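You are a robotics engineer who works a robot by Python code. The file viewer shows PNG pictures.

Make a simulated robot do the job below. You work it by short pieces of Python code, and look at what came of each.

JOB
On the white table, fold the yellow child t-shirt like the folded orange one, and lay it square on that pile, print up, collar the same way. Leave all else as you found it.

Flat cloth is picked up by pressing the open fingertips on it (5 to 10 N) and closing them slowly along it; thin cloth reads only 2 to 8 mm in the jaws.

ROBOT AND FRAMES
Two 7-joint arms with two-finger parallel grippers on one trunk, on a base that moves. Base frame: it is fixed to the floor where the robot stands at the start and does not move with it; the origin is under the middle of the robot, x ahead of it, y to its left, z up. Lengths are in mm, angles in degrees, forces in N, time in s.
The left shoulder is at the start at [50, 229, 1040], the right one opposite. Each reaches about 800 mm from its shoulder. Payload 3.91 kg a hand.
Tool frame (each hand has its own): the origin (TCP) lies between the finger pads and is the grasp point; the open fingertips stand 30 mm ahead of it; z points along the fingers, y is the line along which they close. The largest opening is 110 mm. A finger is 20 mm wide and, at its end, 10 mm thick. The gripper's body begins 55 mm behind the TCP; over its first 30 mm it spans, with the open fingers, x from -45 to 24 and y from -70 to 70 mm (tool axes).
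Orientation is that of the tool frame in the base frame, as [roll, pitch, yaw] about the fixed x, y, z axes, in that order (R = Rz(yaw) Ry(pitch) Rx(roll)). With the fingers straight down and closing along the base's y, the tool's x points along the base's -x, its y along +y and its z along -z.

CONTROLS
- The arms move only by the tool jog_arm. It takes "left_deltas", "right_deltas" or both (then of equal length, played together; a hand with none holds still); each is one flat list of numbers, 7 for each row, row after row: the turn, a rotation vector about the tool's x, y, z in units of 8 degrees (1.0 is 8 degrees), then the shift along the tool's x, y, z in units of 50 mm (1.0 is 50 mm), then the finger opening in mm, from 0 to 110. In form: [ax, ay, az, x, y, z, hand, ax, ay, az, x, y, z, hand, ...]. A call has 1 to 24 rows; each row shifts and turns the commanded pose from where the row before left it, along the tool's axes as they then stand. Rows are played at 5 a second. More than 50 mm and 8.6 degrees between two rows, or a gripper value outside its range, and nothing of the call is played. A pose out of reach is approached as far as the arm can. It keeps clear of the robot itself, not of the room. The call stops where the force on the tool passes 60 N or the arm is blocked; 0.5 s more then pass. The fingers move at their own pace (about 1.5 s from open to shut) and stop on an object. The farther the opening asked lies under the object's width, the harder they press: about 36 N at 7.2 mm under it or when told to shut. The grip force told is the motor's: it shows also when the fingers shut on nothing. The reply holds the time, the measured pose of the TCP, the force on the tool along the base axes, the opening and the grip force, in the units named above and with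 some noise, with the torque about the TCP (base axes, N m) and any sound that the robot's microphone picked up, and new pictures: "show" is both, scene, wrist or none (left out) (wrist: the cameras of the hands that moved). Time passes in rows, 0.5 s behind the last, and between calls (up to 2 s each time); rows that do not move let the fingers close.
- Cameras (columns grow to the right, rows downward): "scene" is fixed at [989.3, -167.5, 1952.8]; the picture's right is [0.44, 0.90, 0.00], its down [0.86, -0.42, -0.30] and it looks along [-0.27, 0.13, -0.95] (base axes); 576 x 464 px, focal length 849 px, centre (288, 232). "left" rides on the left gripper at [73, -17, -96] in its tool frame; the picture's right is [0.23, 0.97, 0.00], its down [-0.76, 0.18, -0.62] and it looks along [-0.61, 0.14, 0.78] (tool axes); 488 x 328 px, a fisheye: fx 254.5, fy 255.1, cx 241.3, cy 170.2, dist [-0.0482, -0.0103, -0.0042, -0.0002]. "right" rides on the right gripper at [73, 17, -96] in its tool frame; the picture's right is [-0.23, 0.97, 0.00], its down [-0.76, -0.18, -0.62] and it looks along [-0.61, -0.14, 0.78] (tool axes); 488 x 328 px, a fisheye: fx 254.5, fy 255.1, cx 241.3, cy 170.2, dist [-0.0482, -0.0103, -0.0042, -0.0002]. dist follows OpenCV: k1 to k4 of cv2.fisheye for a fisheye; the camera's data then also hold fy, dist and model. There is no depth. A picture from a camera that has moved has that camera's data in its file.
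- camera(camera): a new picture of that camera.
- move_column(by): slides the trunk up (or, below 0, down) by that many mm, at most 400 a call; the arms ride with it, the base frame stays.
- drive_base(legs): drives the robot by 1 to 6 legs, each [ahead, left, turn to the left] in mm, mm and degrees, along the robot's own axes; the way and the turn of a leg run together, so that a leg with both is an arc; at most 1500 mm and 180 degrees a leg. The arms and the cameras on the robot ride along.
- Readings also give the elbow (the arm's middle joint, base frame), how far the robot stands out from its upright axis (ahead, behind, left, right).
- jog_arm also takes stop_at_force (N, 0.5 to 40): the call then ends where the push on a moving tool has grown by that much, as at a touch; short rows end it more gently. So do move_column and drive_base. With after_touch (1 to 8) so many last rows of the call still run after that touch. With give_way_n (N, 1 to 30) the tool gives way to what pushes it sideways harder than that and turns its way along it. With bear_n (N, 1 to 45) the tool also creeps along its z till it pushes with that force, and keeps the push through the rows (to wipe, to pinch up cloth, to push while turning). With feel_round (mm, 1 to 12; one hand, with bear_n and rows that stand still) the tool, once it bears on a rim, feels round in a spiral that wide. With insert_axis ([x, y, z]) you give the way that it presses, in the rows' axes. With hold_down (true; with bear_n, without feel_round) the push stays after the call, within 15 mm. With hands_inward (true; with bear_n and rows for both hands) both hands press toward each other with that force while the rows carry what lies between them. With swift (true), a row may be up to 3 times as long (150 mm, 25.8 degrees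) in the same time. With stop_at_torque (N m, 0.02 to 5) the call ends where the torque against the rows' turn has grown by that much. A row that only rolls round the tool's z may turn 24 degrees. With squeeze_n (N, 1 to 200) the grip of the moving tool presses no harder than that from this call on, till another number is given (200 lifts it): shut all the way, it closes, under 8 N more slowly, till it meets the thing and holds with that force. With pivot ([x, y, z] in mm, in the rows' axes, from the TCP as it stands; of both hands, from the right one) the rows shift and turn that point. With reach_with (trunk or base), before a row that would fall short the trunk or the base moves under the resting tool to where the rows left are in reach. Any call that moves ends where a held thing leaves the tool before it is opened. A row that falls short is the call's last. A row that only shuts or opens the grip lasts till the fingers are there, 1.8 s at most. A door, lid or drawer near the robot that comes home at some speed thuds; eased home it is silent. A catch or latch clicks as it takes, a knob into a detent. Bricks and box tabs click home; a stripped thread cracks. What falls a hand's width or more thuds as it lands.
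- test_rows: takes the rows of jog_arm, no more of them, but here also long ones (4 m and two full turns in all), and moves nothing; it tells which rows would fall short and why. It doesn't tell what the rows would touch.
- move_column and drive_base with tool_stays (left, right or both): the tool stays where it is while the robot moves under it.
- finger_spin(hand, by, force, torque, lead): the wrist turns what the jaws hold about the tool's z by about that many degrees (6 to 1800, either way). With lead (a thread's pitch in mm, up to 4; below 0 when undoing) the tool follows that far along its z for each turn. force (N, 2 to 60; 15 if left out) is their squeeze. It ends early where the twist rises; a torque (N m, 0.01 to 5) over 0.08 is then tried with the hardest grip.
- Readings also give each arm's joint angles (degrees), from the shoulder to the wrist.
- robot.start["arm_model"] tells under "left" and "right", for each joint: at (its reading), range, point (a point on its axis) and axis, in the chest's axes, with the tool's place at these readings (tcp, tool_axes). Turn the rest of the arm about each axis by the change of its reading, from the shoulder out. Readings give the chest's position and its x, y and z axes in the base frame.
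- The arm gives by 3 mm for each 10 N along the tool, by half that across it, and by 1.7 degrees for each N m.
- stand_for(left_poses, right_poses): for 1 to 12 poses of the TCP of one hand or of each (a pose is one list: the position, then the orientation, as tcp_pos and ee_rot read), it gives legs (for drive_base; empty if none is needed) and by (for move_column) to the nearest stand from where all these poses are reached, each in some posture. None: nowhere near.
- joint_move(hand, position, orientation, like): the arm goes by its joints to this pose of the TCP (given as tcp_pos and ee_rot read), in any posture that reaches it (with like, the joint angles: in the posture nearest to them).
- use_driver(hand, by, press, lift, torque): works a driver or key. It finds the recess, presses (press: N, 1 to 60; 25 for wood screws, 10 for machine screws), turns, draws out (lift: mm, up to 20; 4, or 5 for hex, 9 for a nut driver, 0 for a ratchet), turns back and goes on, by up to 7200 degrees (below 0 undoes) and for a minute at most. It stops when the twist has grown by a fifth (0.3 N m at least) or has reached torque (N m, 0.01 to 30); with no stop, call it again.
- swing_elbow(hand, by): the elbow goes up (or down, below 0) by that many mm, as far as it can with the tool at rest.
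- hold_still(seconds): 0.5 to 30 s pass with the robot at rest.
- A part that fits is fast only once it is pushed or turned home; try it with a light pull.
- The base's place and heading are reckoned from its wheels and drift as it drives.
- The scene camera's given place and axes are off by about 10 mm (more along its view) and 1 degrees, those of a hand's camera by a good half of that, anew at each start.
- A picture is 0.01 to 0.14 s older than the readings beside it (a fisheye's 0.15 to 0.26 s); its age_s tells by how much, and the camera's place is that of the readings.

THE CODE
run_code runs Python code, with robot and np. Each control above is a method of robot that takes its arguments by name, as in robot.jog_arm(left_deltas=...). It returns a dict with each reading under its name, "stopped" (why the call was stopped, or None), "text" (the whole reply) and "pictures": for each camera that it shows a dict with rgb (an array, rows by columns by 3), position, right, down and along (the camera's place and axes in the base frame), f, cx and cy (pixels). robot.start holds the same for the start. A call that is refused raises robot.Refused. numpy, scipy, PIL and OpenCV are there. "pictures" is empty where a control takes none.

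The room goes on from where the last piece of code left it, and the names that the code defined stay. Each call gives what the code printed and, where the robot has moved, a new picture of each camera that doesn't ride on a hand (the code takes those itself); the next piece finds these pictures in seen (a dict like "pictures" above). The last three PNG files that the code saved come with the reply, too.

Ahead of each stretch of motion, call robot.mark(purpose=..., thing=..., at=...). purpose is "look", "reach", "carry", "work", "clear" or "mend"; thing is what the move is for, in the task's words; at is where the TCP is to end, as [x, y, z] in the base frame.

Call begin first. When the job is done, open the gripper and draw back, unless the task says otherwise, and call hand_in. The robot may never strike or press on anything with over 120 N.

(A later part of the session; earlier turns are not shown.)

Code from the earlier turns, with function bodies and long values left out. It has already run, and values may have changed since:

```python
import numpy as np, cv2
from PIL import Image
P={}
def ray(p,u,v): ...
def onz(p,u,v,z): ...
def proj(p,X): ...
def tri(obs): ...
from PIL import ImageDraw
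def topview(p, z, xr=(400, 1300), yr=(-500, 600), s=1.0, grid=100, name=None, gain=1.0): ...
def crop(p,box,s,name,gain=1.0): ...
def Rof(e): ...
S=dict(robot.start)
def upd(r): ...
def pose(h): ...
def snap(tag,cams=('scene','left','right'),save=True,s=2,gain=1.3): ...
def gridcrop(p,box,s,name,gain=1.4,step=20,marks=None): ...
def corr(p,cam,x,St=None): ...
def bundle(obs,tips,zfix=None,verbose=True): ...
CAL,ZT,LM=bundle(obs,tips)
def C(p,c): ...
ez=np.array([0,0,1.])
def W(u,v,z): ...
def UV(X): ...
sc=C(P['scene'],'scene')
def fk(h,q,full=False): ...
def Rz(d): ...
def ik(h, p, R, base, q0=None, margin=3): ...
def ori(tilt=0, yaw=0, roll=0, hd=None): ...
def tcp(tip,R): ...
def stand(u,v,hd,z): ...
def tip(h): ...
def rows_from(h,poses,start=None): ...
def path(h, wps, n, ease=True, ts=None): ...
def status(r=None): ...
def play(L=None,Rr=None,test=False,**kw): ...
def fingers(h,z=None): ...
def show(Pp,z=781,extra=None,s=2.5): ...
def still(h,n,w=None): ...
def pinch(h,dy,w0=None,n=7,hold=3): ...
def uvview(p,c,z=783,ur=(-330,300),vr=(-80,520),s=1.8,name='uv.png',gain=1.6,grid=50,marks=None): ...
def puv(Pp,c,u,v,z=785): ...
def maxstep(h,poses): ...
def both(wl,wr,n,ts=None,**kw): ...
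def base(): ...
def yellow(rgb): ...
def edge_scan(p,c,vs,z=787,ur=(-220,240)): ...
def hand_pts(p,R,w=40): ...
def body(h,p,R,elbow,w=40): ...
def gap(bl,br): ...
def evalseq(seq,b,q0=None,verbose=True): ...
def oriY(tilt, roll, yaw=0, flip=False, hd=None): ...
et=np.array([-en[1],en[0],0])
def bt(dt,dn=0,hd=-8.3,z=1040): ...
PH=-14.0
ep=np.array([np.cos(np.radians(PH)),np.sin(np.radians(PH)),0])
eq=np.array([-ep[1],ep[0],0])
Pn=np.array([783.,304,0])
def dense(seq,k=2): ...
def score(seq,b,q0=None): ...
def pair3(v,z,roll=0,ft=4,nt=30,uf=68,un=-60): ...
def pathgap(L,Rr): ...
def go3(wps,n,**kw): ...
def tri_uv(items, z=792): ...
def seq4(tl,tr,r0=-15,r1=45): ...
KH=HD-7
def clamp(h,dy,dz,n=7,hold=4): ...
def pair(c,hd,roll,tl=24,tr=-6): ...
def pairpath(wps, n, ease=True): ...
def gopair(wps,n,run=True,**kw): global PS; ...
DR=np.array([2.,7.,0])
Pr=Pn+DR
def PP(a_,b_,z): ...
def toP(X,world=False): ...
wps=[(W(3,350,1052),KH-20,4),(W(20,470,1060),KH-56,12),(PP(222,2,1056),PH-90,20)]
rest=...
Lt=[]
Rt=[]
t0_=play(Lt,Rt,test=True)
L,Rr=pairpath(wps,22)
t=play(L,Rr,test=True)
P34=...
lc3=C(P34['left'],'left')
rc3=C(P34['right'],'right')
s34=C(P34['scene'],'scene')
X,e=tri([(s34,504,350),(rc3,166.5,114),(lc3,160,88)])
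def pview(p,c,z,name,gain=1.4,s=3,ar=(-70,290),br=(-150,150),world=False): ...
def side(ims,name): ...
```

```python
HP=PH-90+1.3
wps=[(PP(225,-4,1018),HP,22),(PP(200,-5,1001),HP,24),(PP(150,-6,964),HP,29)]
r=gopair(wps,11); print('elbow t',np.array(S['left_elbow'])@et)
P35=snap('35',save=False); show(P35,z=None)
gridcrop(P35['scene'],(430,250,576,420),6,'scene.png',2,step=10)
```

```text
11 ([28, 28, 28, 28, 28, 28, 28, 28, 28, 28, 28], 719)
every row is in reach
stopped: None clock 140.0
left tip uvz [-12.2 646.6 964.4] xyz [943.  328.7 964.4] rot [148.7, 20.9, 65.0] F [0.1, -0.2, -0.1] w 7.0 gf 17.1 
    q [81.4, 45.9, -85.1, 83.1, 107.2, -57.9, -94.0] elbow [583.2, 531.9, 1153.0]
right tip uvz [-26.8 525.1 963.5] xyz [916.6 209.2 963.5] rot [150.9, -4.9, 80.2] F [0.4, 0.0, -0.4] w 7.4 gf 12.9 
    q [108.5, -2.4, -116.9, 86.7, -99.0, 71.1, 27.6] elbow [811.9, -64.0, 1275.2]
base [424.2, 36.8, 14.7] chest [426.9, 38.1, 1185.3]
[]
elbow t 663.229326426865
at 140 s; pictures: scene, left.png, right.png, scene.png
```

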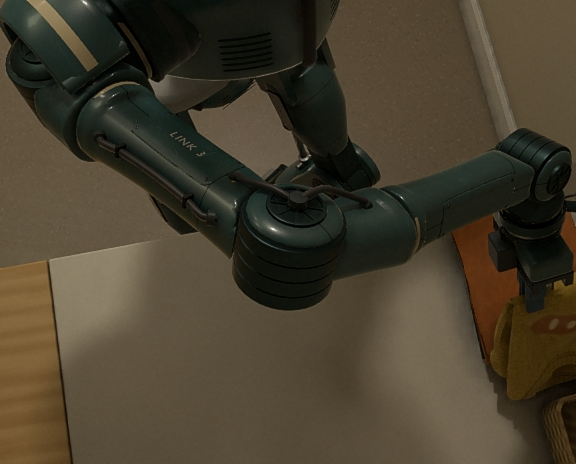

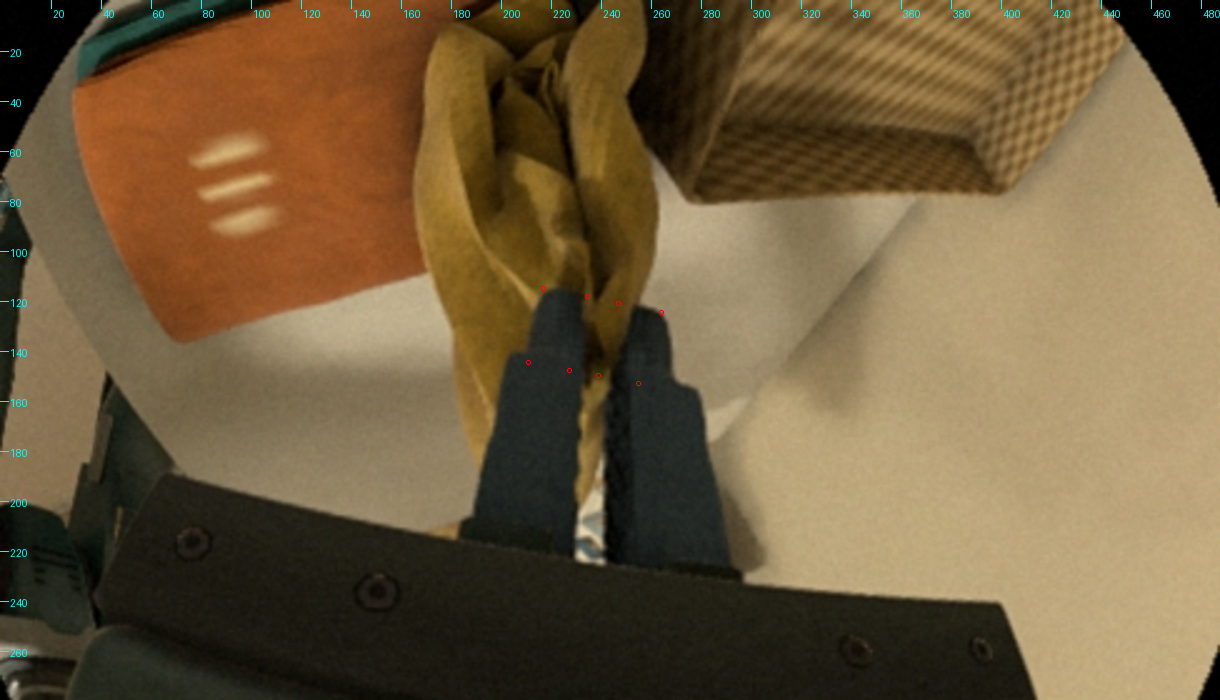

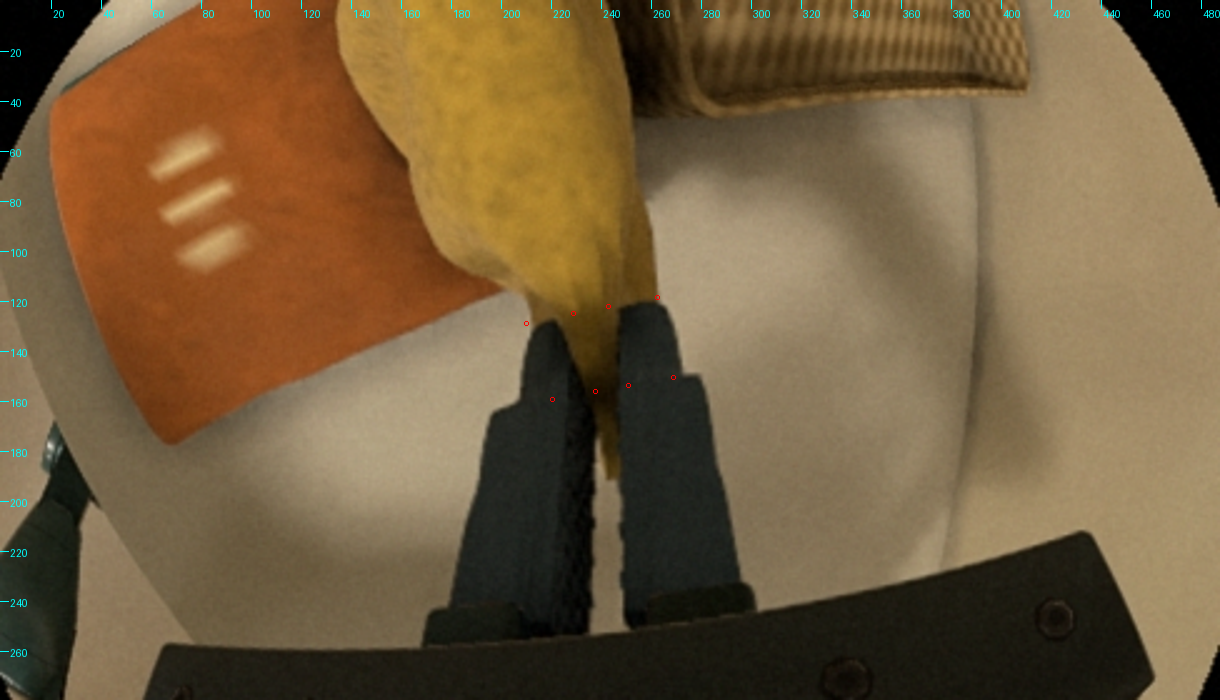

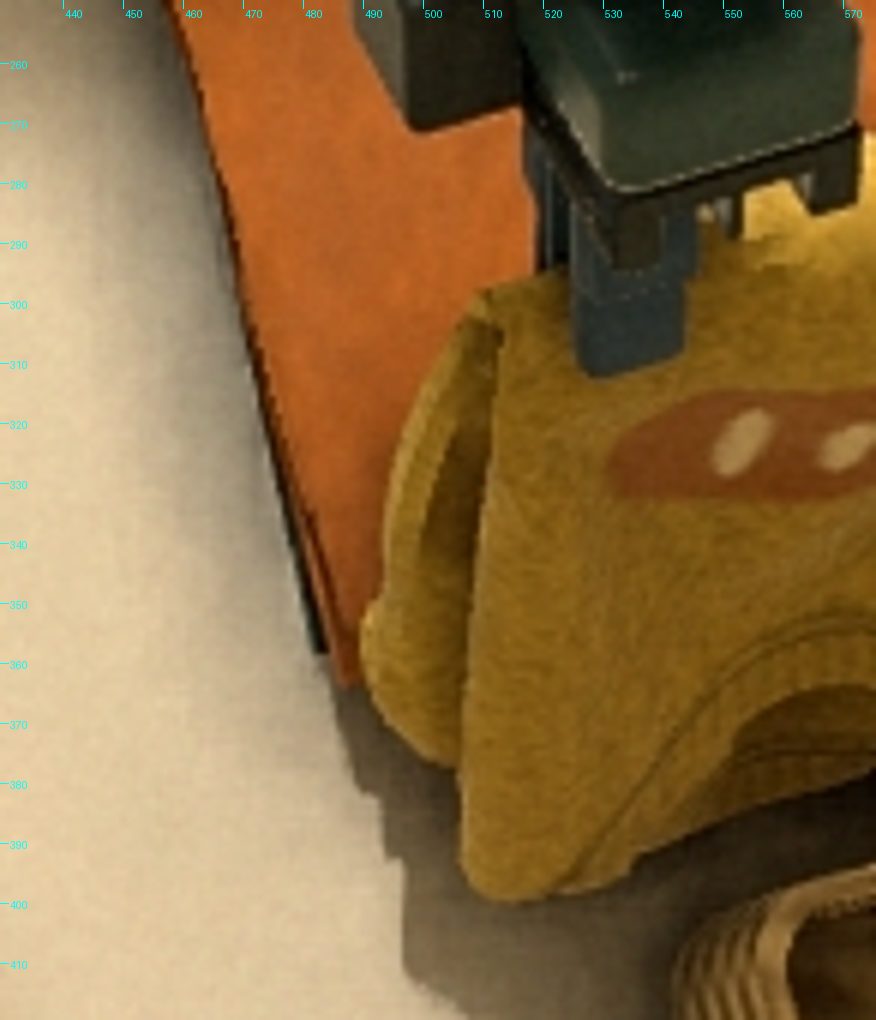

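```python
wps=[(PP(105,-7,922),HP,34),(PP(62,-9,874),HP,40),(PP(27,-10,843),HP,45)]
r=gopair(wps,12); print('elbow t',np.array(S['left_elbow'])@et)
P36=snap('36',save=False); show(P36,z=None)
side([pview(P36['scene'],'scene',828,None,2.0,s=2.2),pview(P['scene'],'scene',813,None,1.8,s=2.2)],'scene.png')
```

```text
12 ([28, 28, 28, 28, 28, 28, 28, 28, 28, 28, 28, 28], 730)
every row is in reach
stopped: None clock 142.9
left tip uvz [-134.4  661.   844.5] xyz [822.8 355.  844.5] rot [132.0, 16.6, 59.9] F [0.8, -0.3, 0.6] w 7.0 gf 17.1 
    q [55.1, 68.8, -85.6, 105.1, 109.6, -23.1, -118.6] elbow [448.1, 572.0, 1112.2]
right tip uvz [-150.4  539.1  841.5] xyz [795.  235.3 841.5] rot [134.6, -4.6, 81.6] F [0.7, -0.1, 0.4] w 7.4 gf 14.4 
    q [81.0, -19.0, -119.0, 87.2, -131.9, 95.5, 52.0] elbow [775.9, 16.0, 1129.9]
base [424.2, 36.8, 14.7] chest [426.8, 38.0, 1184.7]
[]
elbow t 667.4882224127786
at 143 s; pictures: scene, left.png, right.png, scene.png
```

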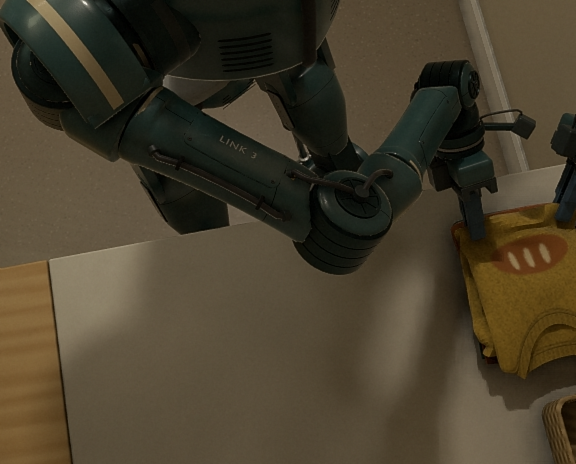

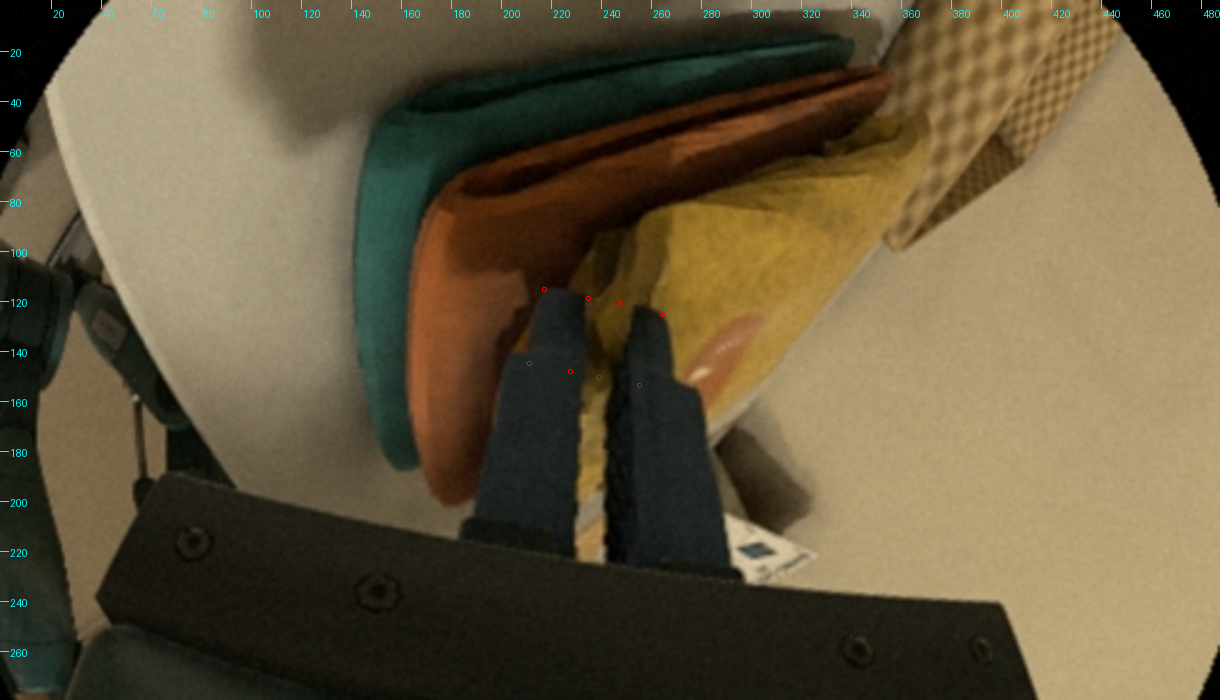

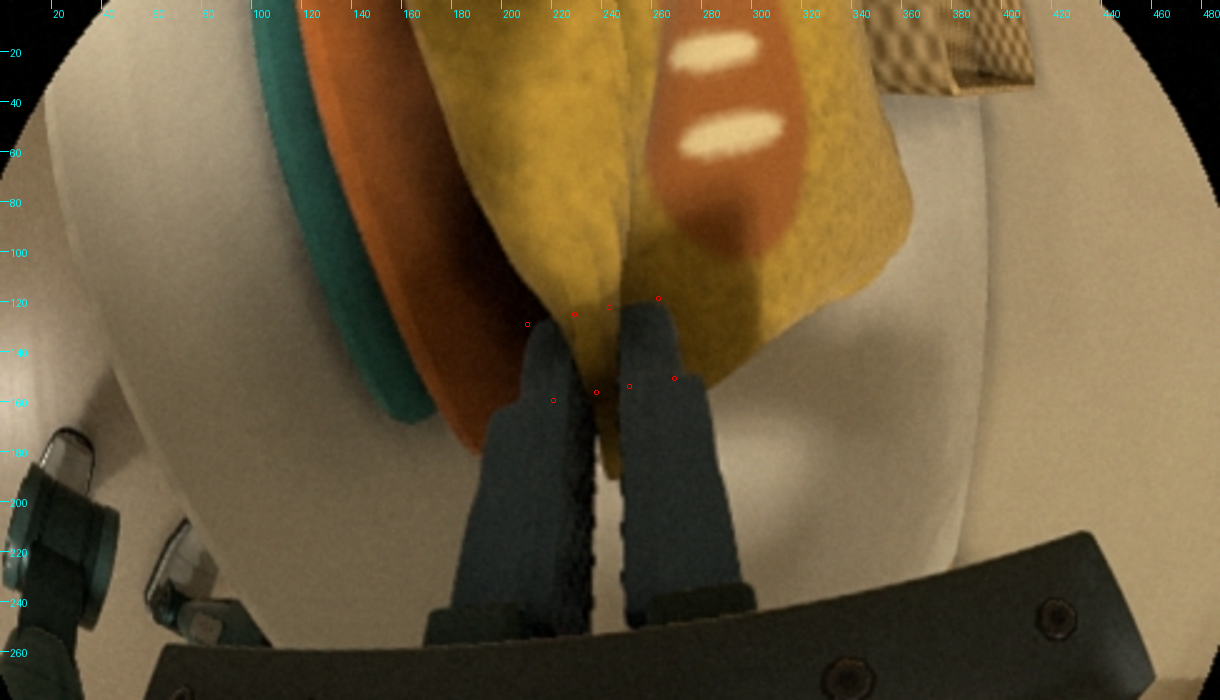

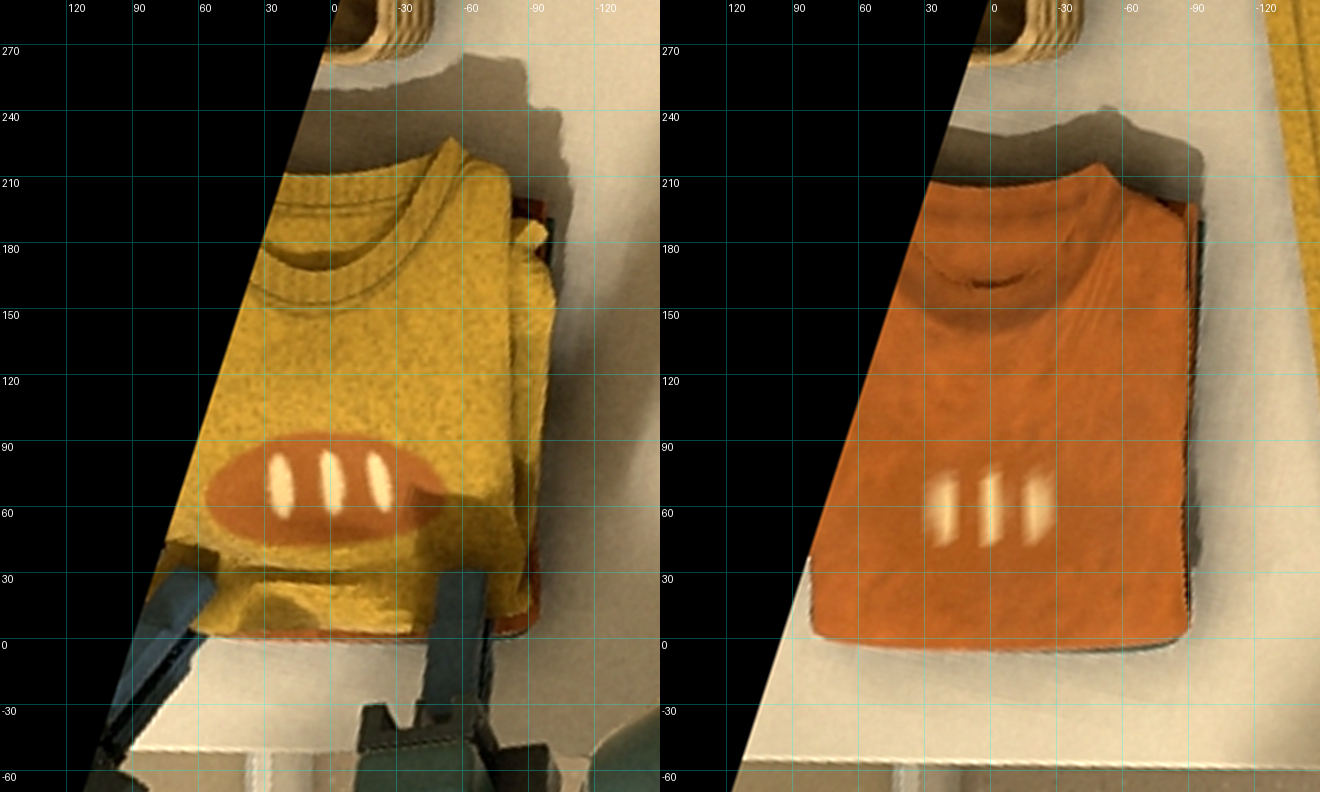

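```python
r=gopair([(PP(19,-8,834),HP,46)],4)
def rel(h):
    p,R=pose(h); out=[]
    for w in(14,22,28,28): out.append((p+R[:,1]*(w-8)*0.35,R,w))
    q=out[-1][0]; d=-ep*np.cos(np.radians(30))+ez*np.sin(np.radians(30))
    for s in(6,14,24,36,48): out.append((q+d*s,R,28))
    return out
robot.mark(purpose='clear',thing='folded yellow t-shirt on the pile',at=[float(x) for x in PP(-45,-8,890)])
L,Rr=rel('left'),rel('right'); print(pathgap(L,Rr)); t=play(L,Rr,test=True)
if r is not None and 'every row' in t['text']:
    r=play(L,Rr); print('elbow t',np.array(S['left_elbow'])@et)
P37=snap('37',save=False); show(P37,z=None)
side([pview(P37['scene'],'scene',830,None,2.0,s=2.2),pview(P['scene'],'scene',813,None,1.8,s=2.2)],'scene.png')
```

```text
4 ([28, 28, 28, 28], 723)
every row is in reach
stopped: None clock 144.5
left tip uvz [-142.   662.8  836.6] xyz [815.4 357.5 836.6] rot [131.2, 16.4, 59.2] F [2.0, -0.7, 4.7] w 7.8 gf 19.1 
    q [51.9, 69.5, -83.9, 104.7, 113.3, -22.2, -124.5] elbow [441.0, 572.1, 1108.2]
right tip uvz [-157.4  541.3  833.2] xyz [788.2 238.1 833.2] rot [134.2, -3.9, 81.2] F [0.7, -0.1, 1.7] w 7.4 gf 13.8 
    q [79.5, -20.9, -120.0, 84.9, -131.8, 95.9, 52.1] elbow [769.1, 23.0, 1122.9]
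base [424.2, 36.8, 14.7] chest [426.6, 37.8, 1184.8]
[]
([27, 27, 27, 27, 27, 27, 27, 27, 27], 722)
every row is in reach
stopped: None clock 146.9
left tip uvz [-179.5  667.8  864. ] xyz [778.6 366.1 864. ] rot [131.7, 16.3, 59.5] F [0.2, -0.2, -0.5] w 28.1 gf 0.2 
    q [51.7, 78.1, -83.1, 113.2, 113.2, -22.8, -123.3] elbow [404.0, 578.9, 1136.0]
right tip uvz [-194.5  547.1  862. ] xyz [751.9 247.5 862. ] rot [133.9, -3.9, 81.7] F [0.2, 0.0, 0.3] w 28.1 gf 0.0 
    q [79.0, -23.5, -115.3, 87.8, -131.6, 103.2, 52.6] elbow [759.0, 35.0, 1125.1]
base [424.2, 36.8, 14.7] chest [426.8, 38.1, 1185.5]
[]
elbow t 662.8941458691809
at 147 s; pictures: scene, left.png, right.png, scene.png
```

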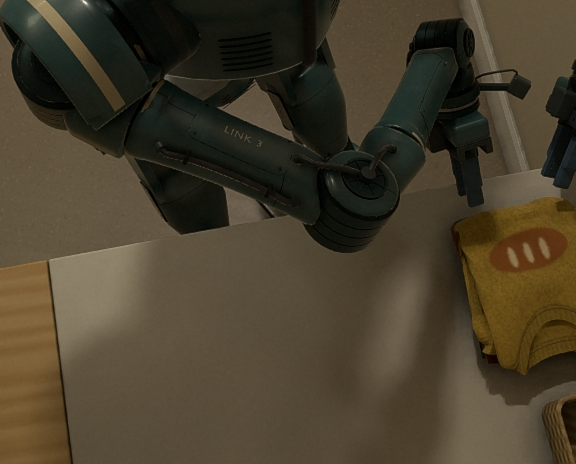

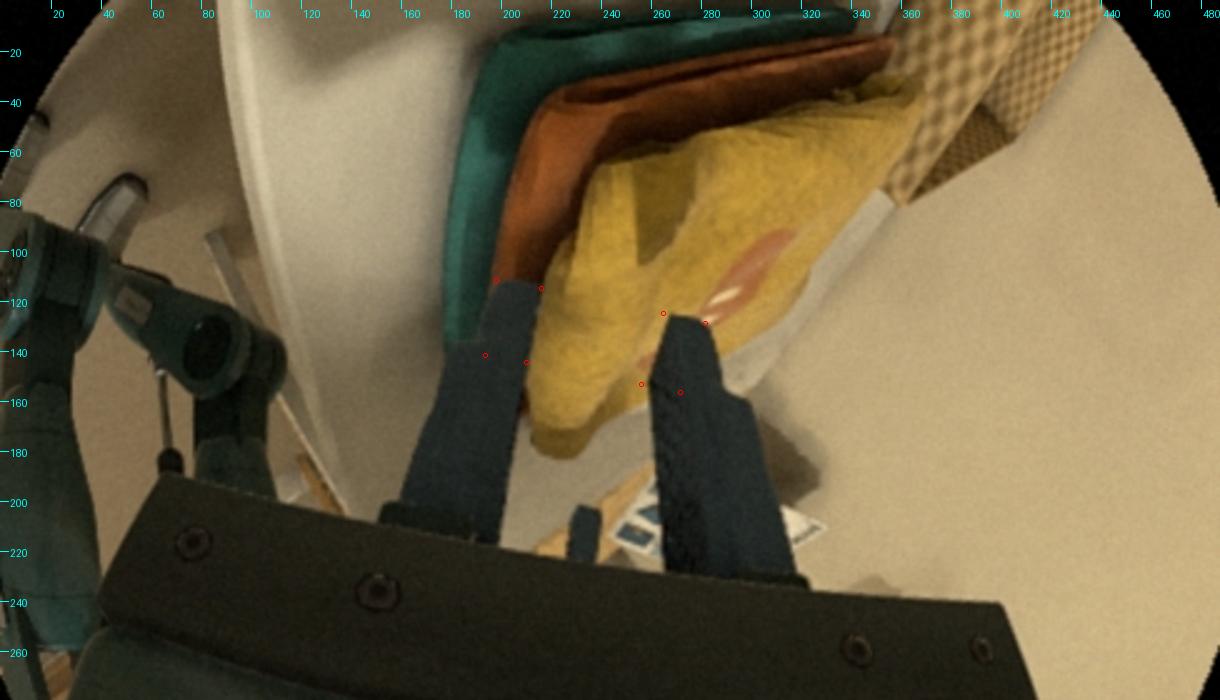

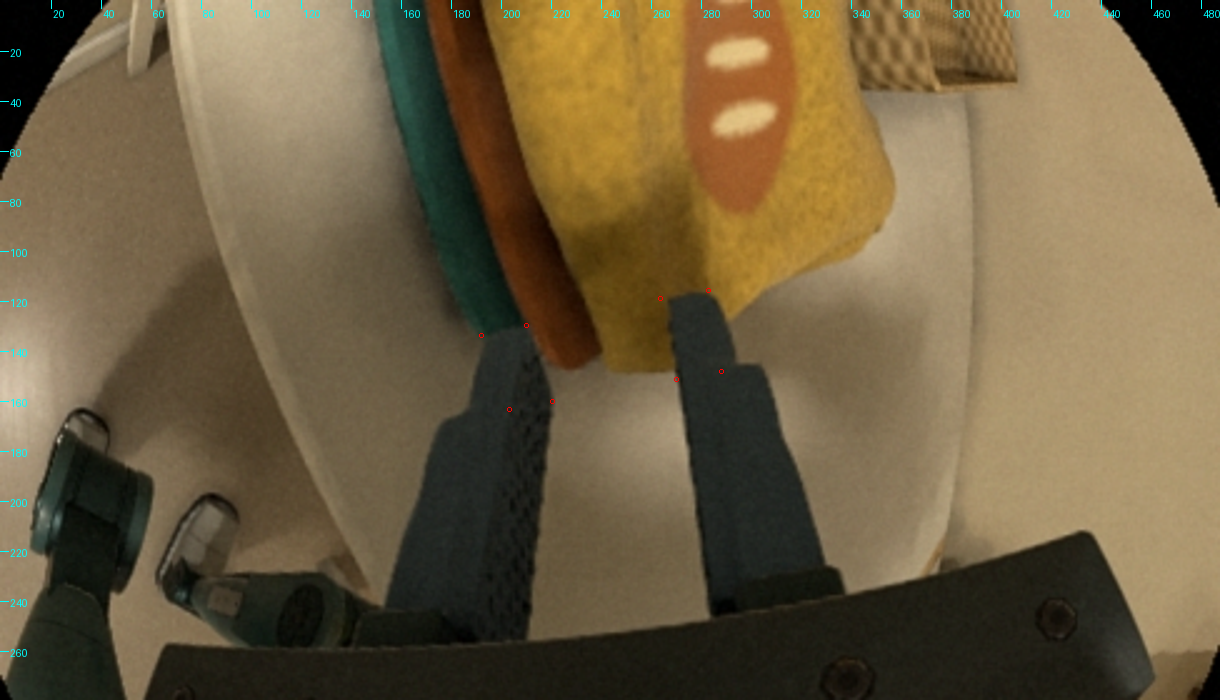

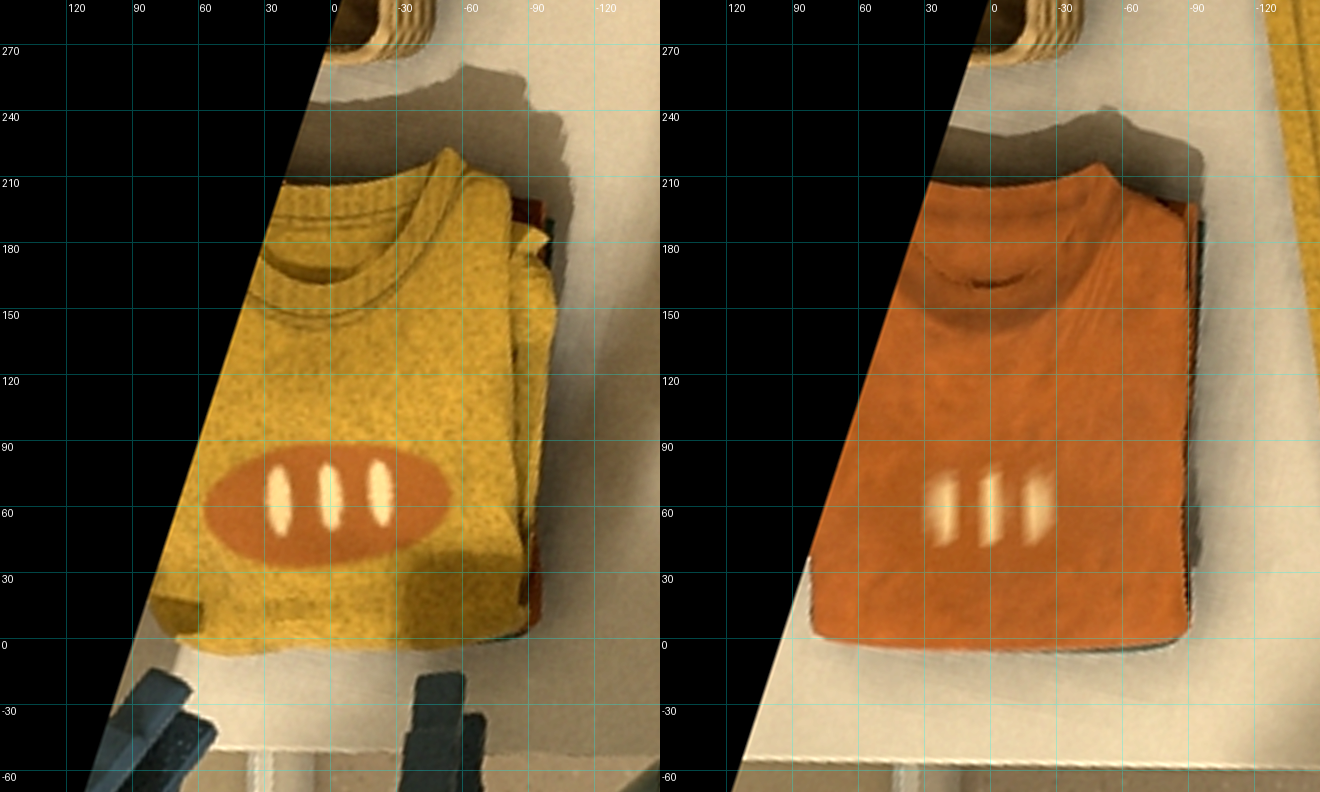

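```python
pp=pair(PP(95,-30,1000),HP+8,12); pm=pair(PP(5,-14,935),HP+3,32)
L,Rr=both([(*pm['left'],45),(*pp['left'],70)],[(*pm['right'],45),(*pp['right'],70)],10)
g=pathgap(L,Rr); print(g); t=play(L,Rr,test=True)
if 'every row' in t['text'] and min(g[0])>12:
    r=play(L,Rr); print('elbow t',np.array(S['left_elbow'])@et)
    P38=snap('38',save=False); show(P38,z=None)
    side([pview(P38['right'],'right',832,None,1.4,s=2.2),pview(P38['left'],'left',832,None,1.3,s=2.2)],'scene.png')
```

```text
([26, 26, 27, 27, 28, 28, 28, 28, 28, 28], 734)
every row is in reach
stopped: None clock 149.4
left tip uvz [ -79.8  631.7 1001.3] xyz [ 874.3  320.5 1001.3] rot [167.0, 23.7, 80.2] F [-0.7, 0.0, -0.2] w 70.3 gf 0.0 
    q [84.1, 48.9, -79.7, 93.4, 104.2, -75.8, -69.3] elbow [570.0, 541.0, 1167.1]
right tip uvz [-77.  508.  998.8] xyz [865.  197.1 998.8] rot [168.1, -6.1, 86.3] F [0.4, 0.0, -0.1] w 69.9 gf 0.0 
    q [89.7, 9.5, -85.0, 92.8, -102.9, 91.5, 11.7] elbow [840.9, -122.0, 1186.9]
base [424.2, 36.8, 14.7] chest [426.7, 38.1, 1186.2]
[]
elbow t 668.6555352584131
at 149 s; pictures: scene, left.png, right.png, scene.png
```

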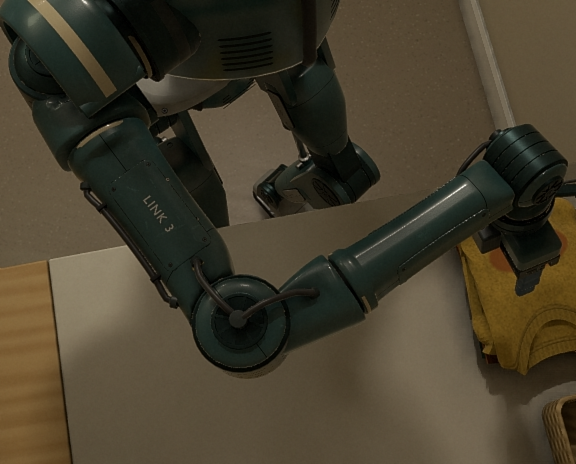

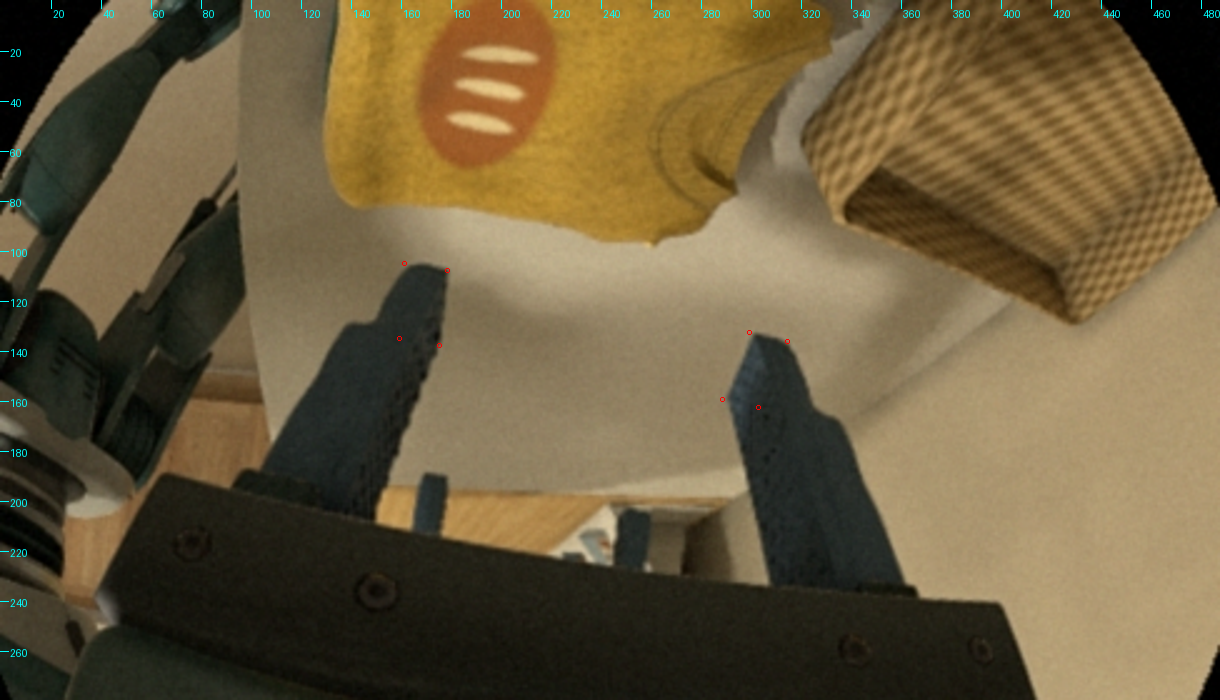

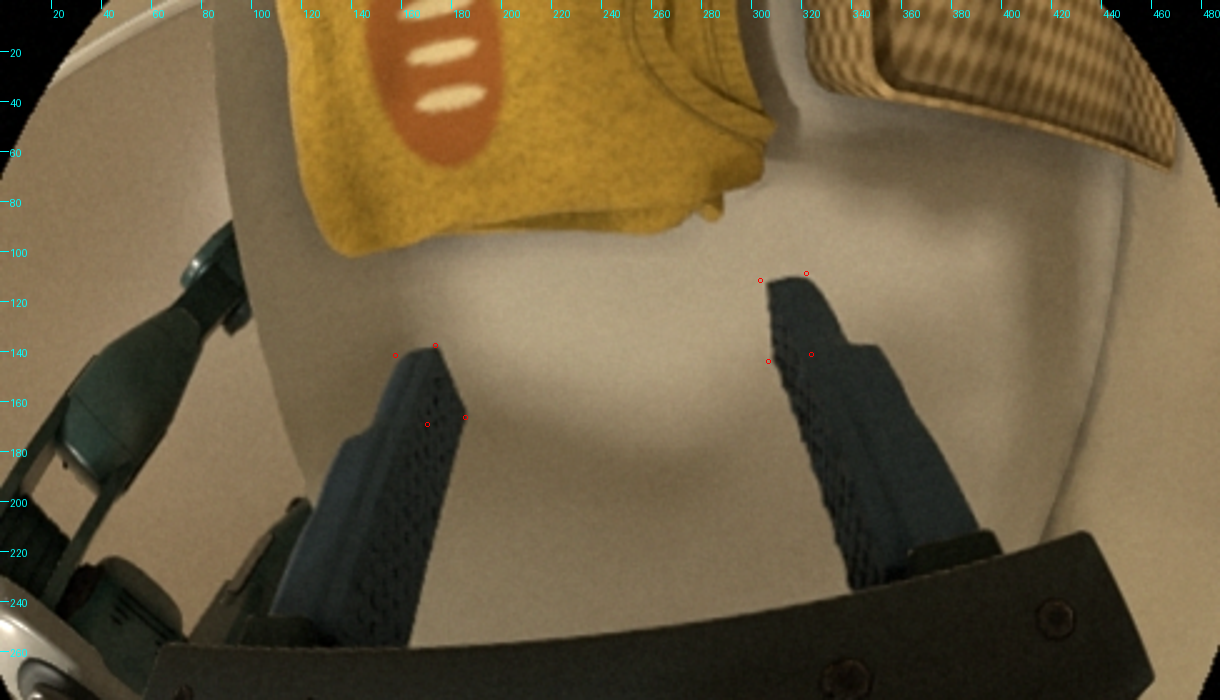

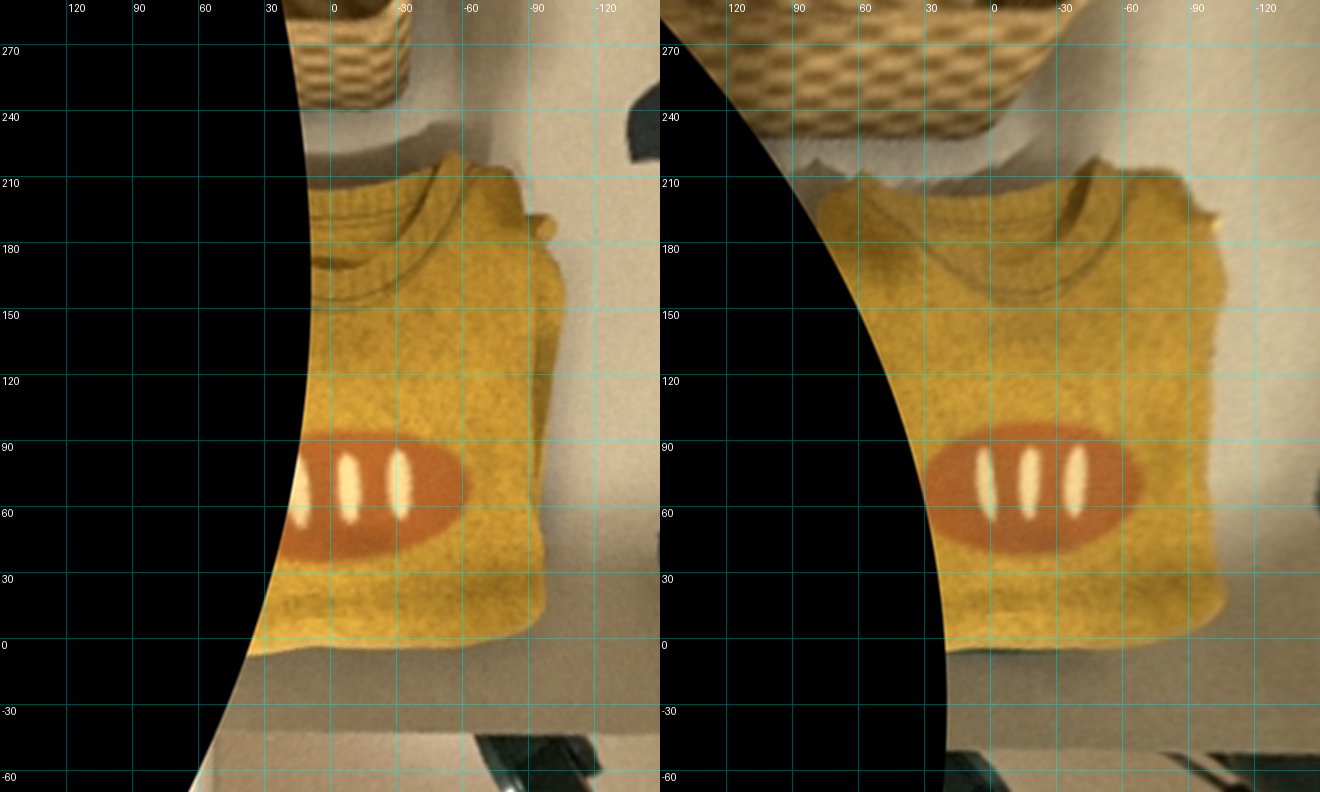

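```python
robot.mark(purpose='clear',thing='finished pile of t-shirts',at=[float(x) for x in PP(-30,-20,1050)])
L,Rr=both([(PP(35,15,1015),ori(12,-42,6,PH),95),(PP(-25,-15,1020),ori(0,0,0,PH),110)],[(PP(60,-220,1010),ori(-3,-42,6,PH),95),(PP(40,-400,1010),ori(0,5,0,PH),110)],14)
g=pathgap(L,Rr); print(g); t=play(L,Rr,test=True)
if 'every row' in t['text'] and min(g[0])>12 and g[1]<770:
    r=play(L,Rr); print('elbow t',np.array(S['left_elbow'])@et)
    P39=snap('39',save=False); show(P39,z=None)
    side([pview(P39['left'],'left',835,None,1.3,s=2.2),pview(P39['scene'],'scene',835,None,2,s=2.2)],'right.png')
```

```text
([33, 37, 45, 56, 63, 70, 82, 100, 126, 153, 171, 192, 212, 228, 242], 729)
right hand would fall short: row 15 (row 15: joint 4 at its end (1 is at the shoulder); short by 17.0 mm and 4.0 degrees; the last pose is in reach with the trunk moved by -50.0 mm; with reach_with the robot looks for a place from which the rows are in reach)
at 149 s; pictures: scene
```

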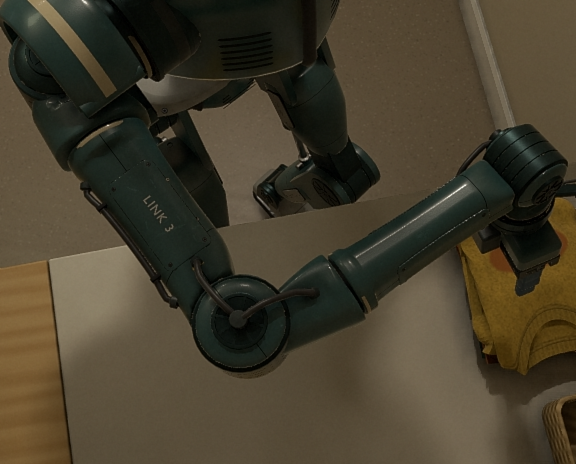

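```python
L,Rr=both([(PP(35,15,1015),ori(12,-42,6,PH),95),(PP(-25,-15,1020),ori(0,0,0,PH),110)],[(PP(95,-220,1005),ori(-3,-40,6,PH),95),(PP(100,-370,1005),ori(0,5,0,PH),110)],14)
g=pathgap(L,Rr); print(g); t=play(L,Rr,test=True)
if 'every row' in t['text'] and min(g[0])>12 and g[1]<770:
    r=play(L,Rr); print('elbow t',np.array(S['left_elbow'])@et)
    P39=snap('39',save=False); show(P39,z=None)
    side([pview(P39['left'],'left',835,None,1.3,s=2.2),pview(P39['scene'],'scene',835,None,2,s=2.2)],'scene.png')
```

```text
([35, 42, 52, 65, 77, 85, 98, 116, 139, 164, 185, 199, 213, 225], 729)
every row is in reach
stopped: None clock 152.7
left tip uvz [-194.3  602.7 1019.2] xyz [ 757.5  302.8 1019.2] rot [179.6, 0.2, 165.8] F [-0.1, 0.0, -0.1] w 108.8 gf 0.0 
    q [98.0, 48.1, -88.6, 118.6, 97.8, -94.0, 41.8] elbow [572.9, 538.9, 1216.1]
right tip uvz [-122.5  233.4 1005.7] xyz [ 793.   -71.7 1005.7] rot [-179.7, -0.2, 171.3] F [0.0, 0.0, 0.1] w 109.9 gf 0.2 
    q [87.0, 57.8, -77.4, 132.7, -84.1, 98.7, -81.2] elbow [774.2, -367.0, 1180.0]
base [424.2, 36.8, 14.7] chest [426.7, 38.2, 1184.8]
[]
elbow t 667.3659988403575
at 153 s; pictures: scene, left.png, right.png, scene.png
```

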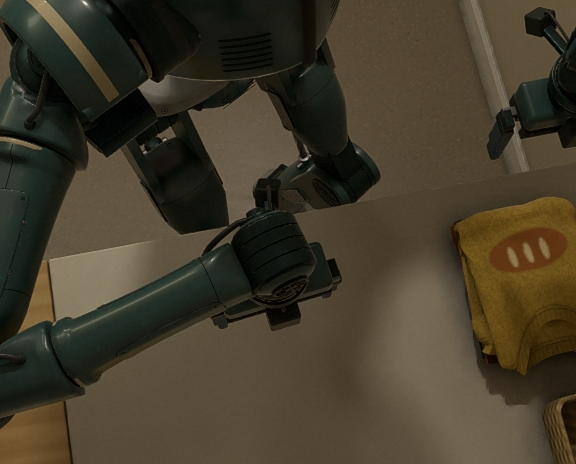

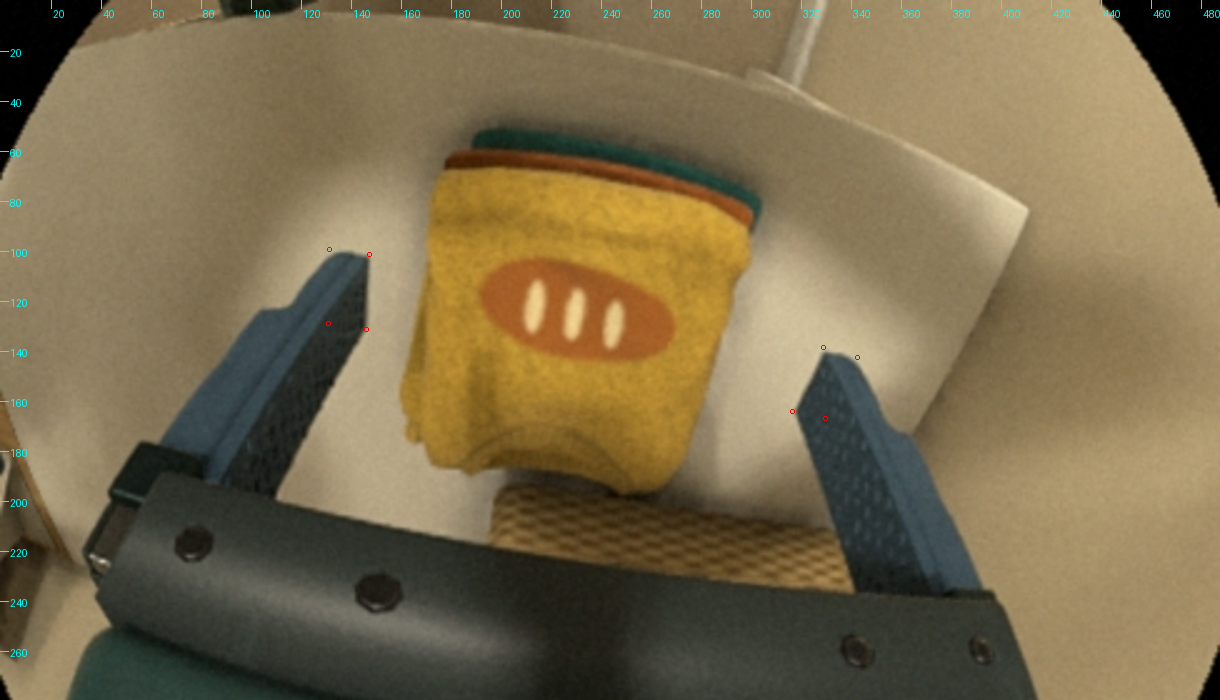

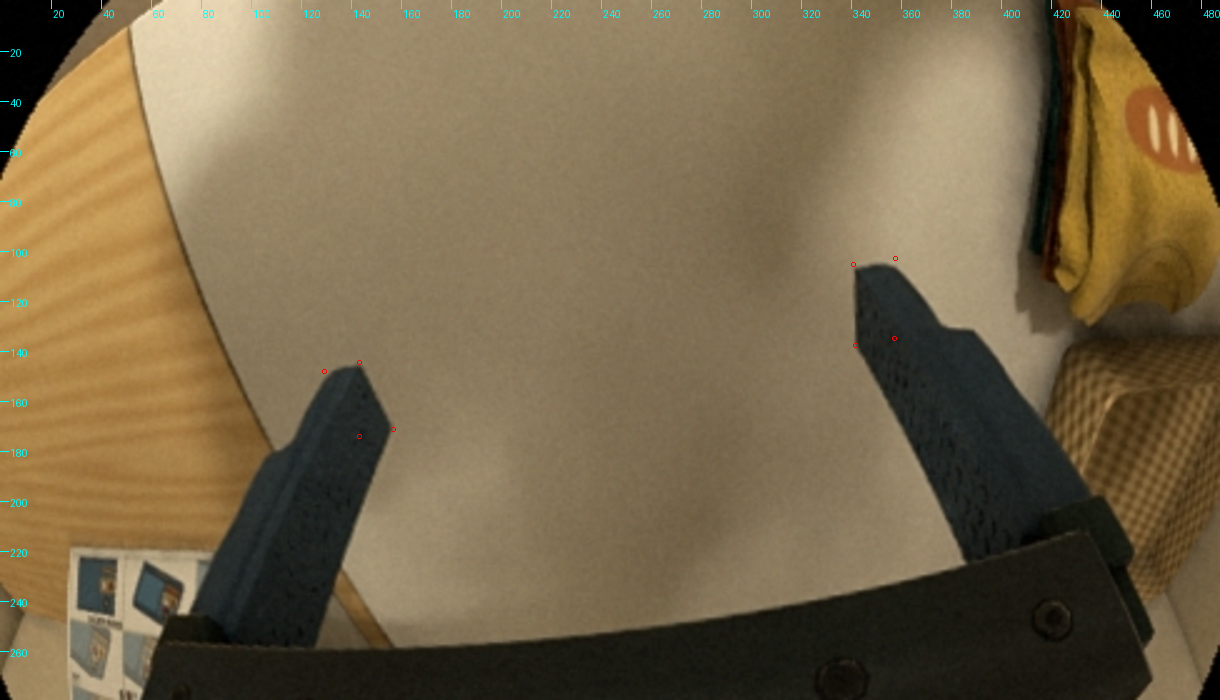

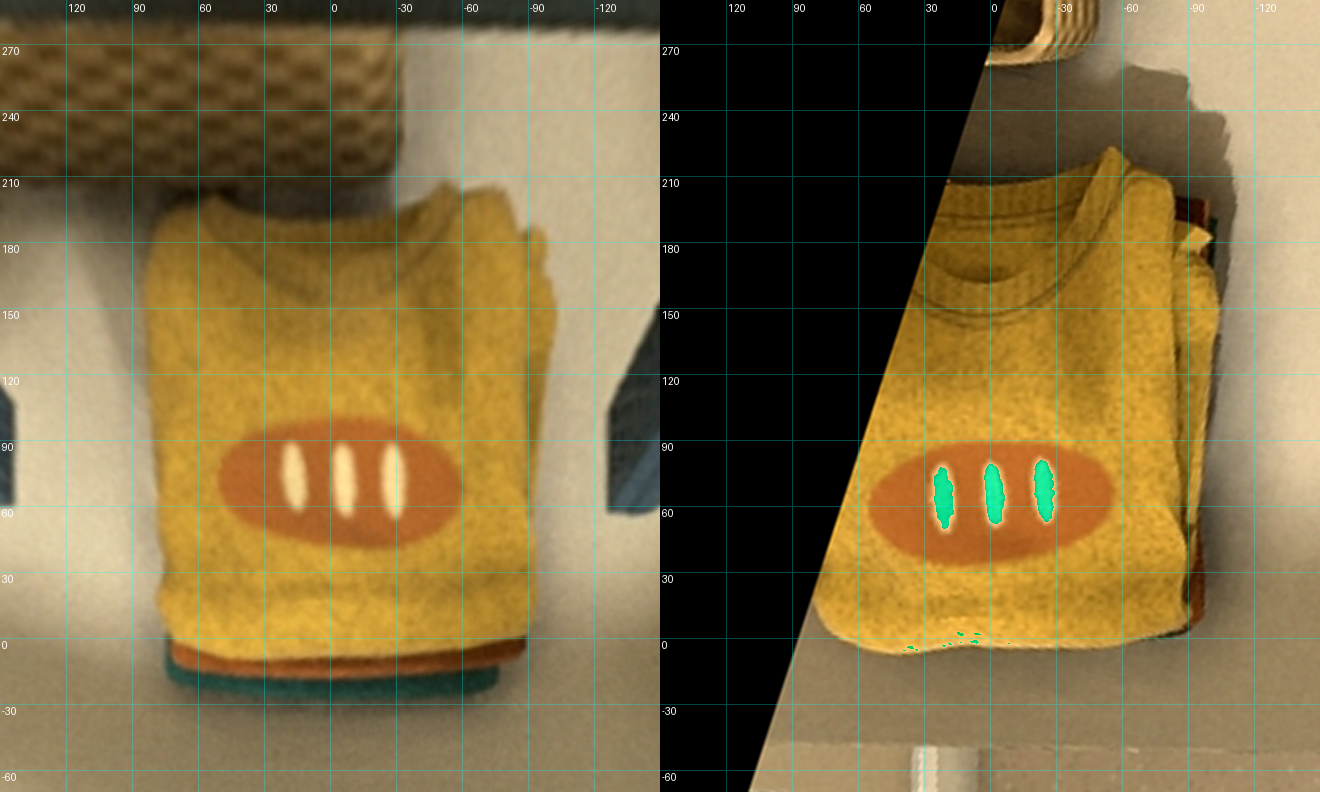

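```python
now=robot.camera(camera='scene')['pictures']['scene']
side([gridcrop(x,(430,180,576,464),3.2,None,1.7) for x in (P['scene'],P37['scene'],now)],'a.png')
l39=C(P39['left'],'left'); r39=C(P39['right'],'right'); s39=C(P39['scene'],'scene')
q=dict(s39); q['position']=s39['position']+np.array([2,3,0])
print('print centre',toP(tri([(l39,229,125),(q,528.5,249.5),(r39,469,53)])[0]))
print('neck tip R',toP(tri([(l39,188,189),(q,526,375)])[0]))
def shift(a_,b_,box):
    f=lambda p:cv2.cvtColor(p['rgb'],cv2.COLOR_RGB2GRAY)[box[1]:box[3],box[0]:box[2]].astype(np.float32)
    return np.round(cv2.phaseCorrelate(f(a_),f(b_))[0],2)
print('basket shift px',shift(P['scene'],now,(545,410,576,464)),'yellow since release px',shift(P37['scene'],now,(485,225,576,350)))
status()
```

```text
print centre [ 64.3  -7.6 843.3]
neck tip R [223.8 -51.9 816.4]
basket shift px [ 0.03 -0.03] yellow since release px [0.05 0.57]
left tip uvz [-194.3  602.7 1019.2] xyz [ 757.5  302.8 1019.2] rot [179.6, 0.2, 165.8] F [-0.1, 0.0, -0.1] w 108.8 gf 0.0 
    q [98.0, 48.1, -88.6, 118.6, 97.8, -94.0, 41.8] elbow [572.9, 538.9, 1216.1]
right tip uvz [-122.5  233.4 1005.7] xyz [ 793.   -71.7 1005.7] rot [-179.7, -0.2, 171.3] F [0.0, 0.0, 0.1] w 109.9 gf 0.2 
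    q [87.0, 57.8, -77.4, 132.7, -84.1, 98.7, -81.2] elbow [774.2, -367.0, 1180.0]
base [424.2, 36.8, 14.7] chest [426.7, 38.2, 1184.8]
at 153 s; pictures: a.png
```

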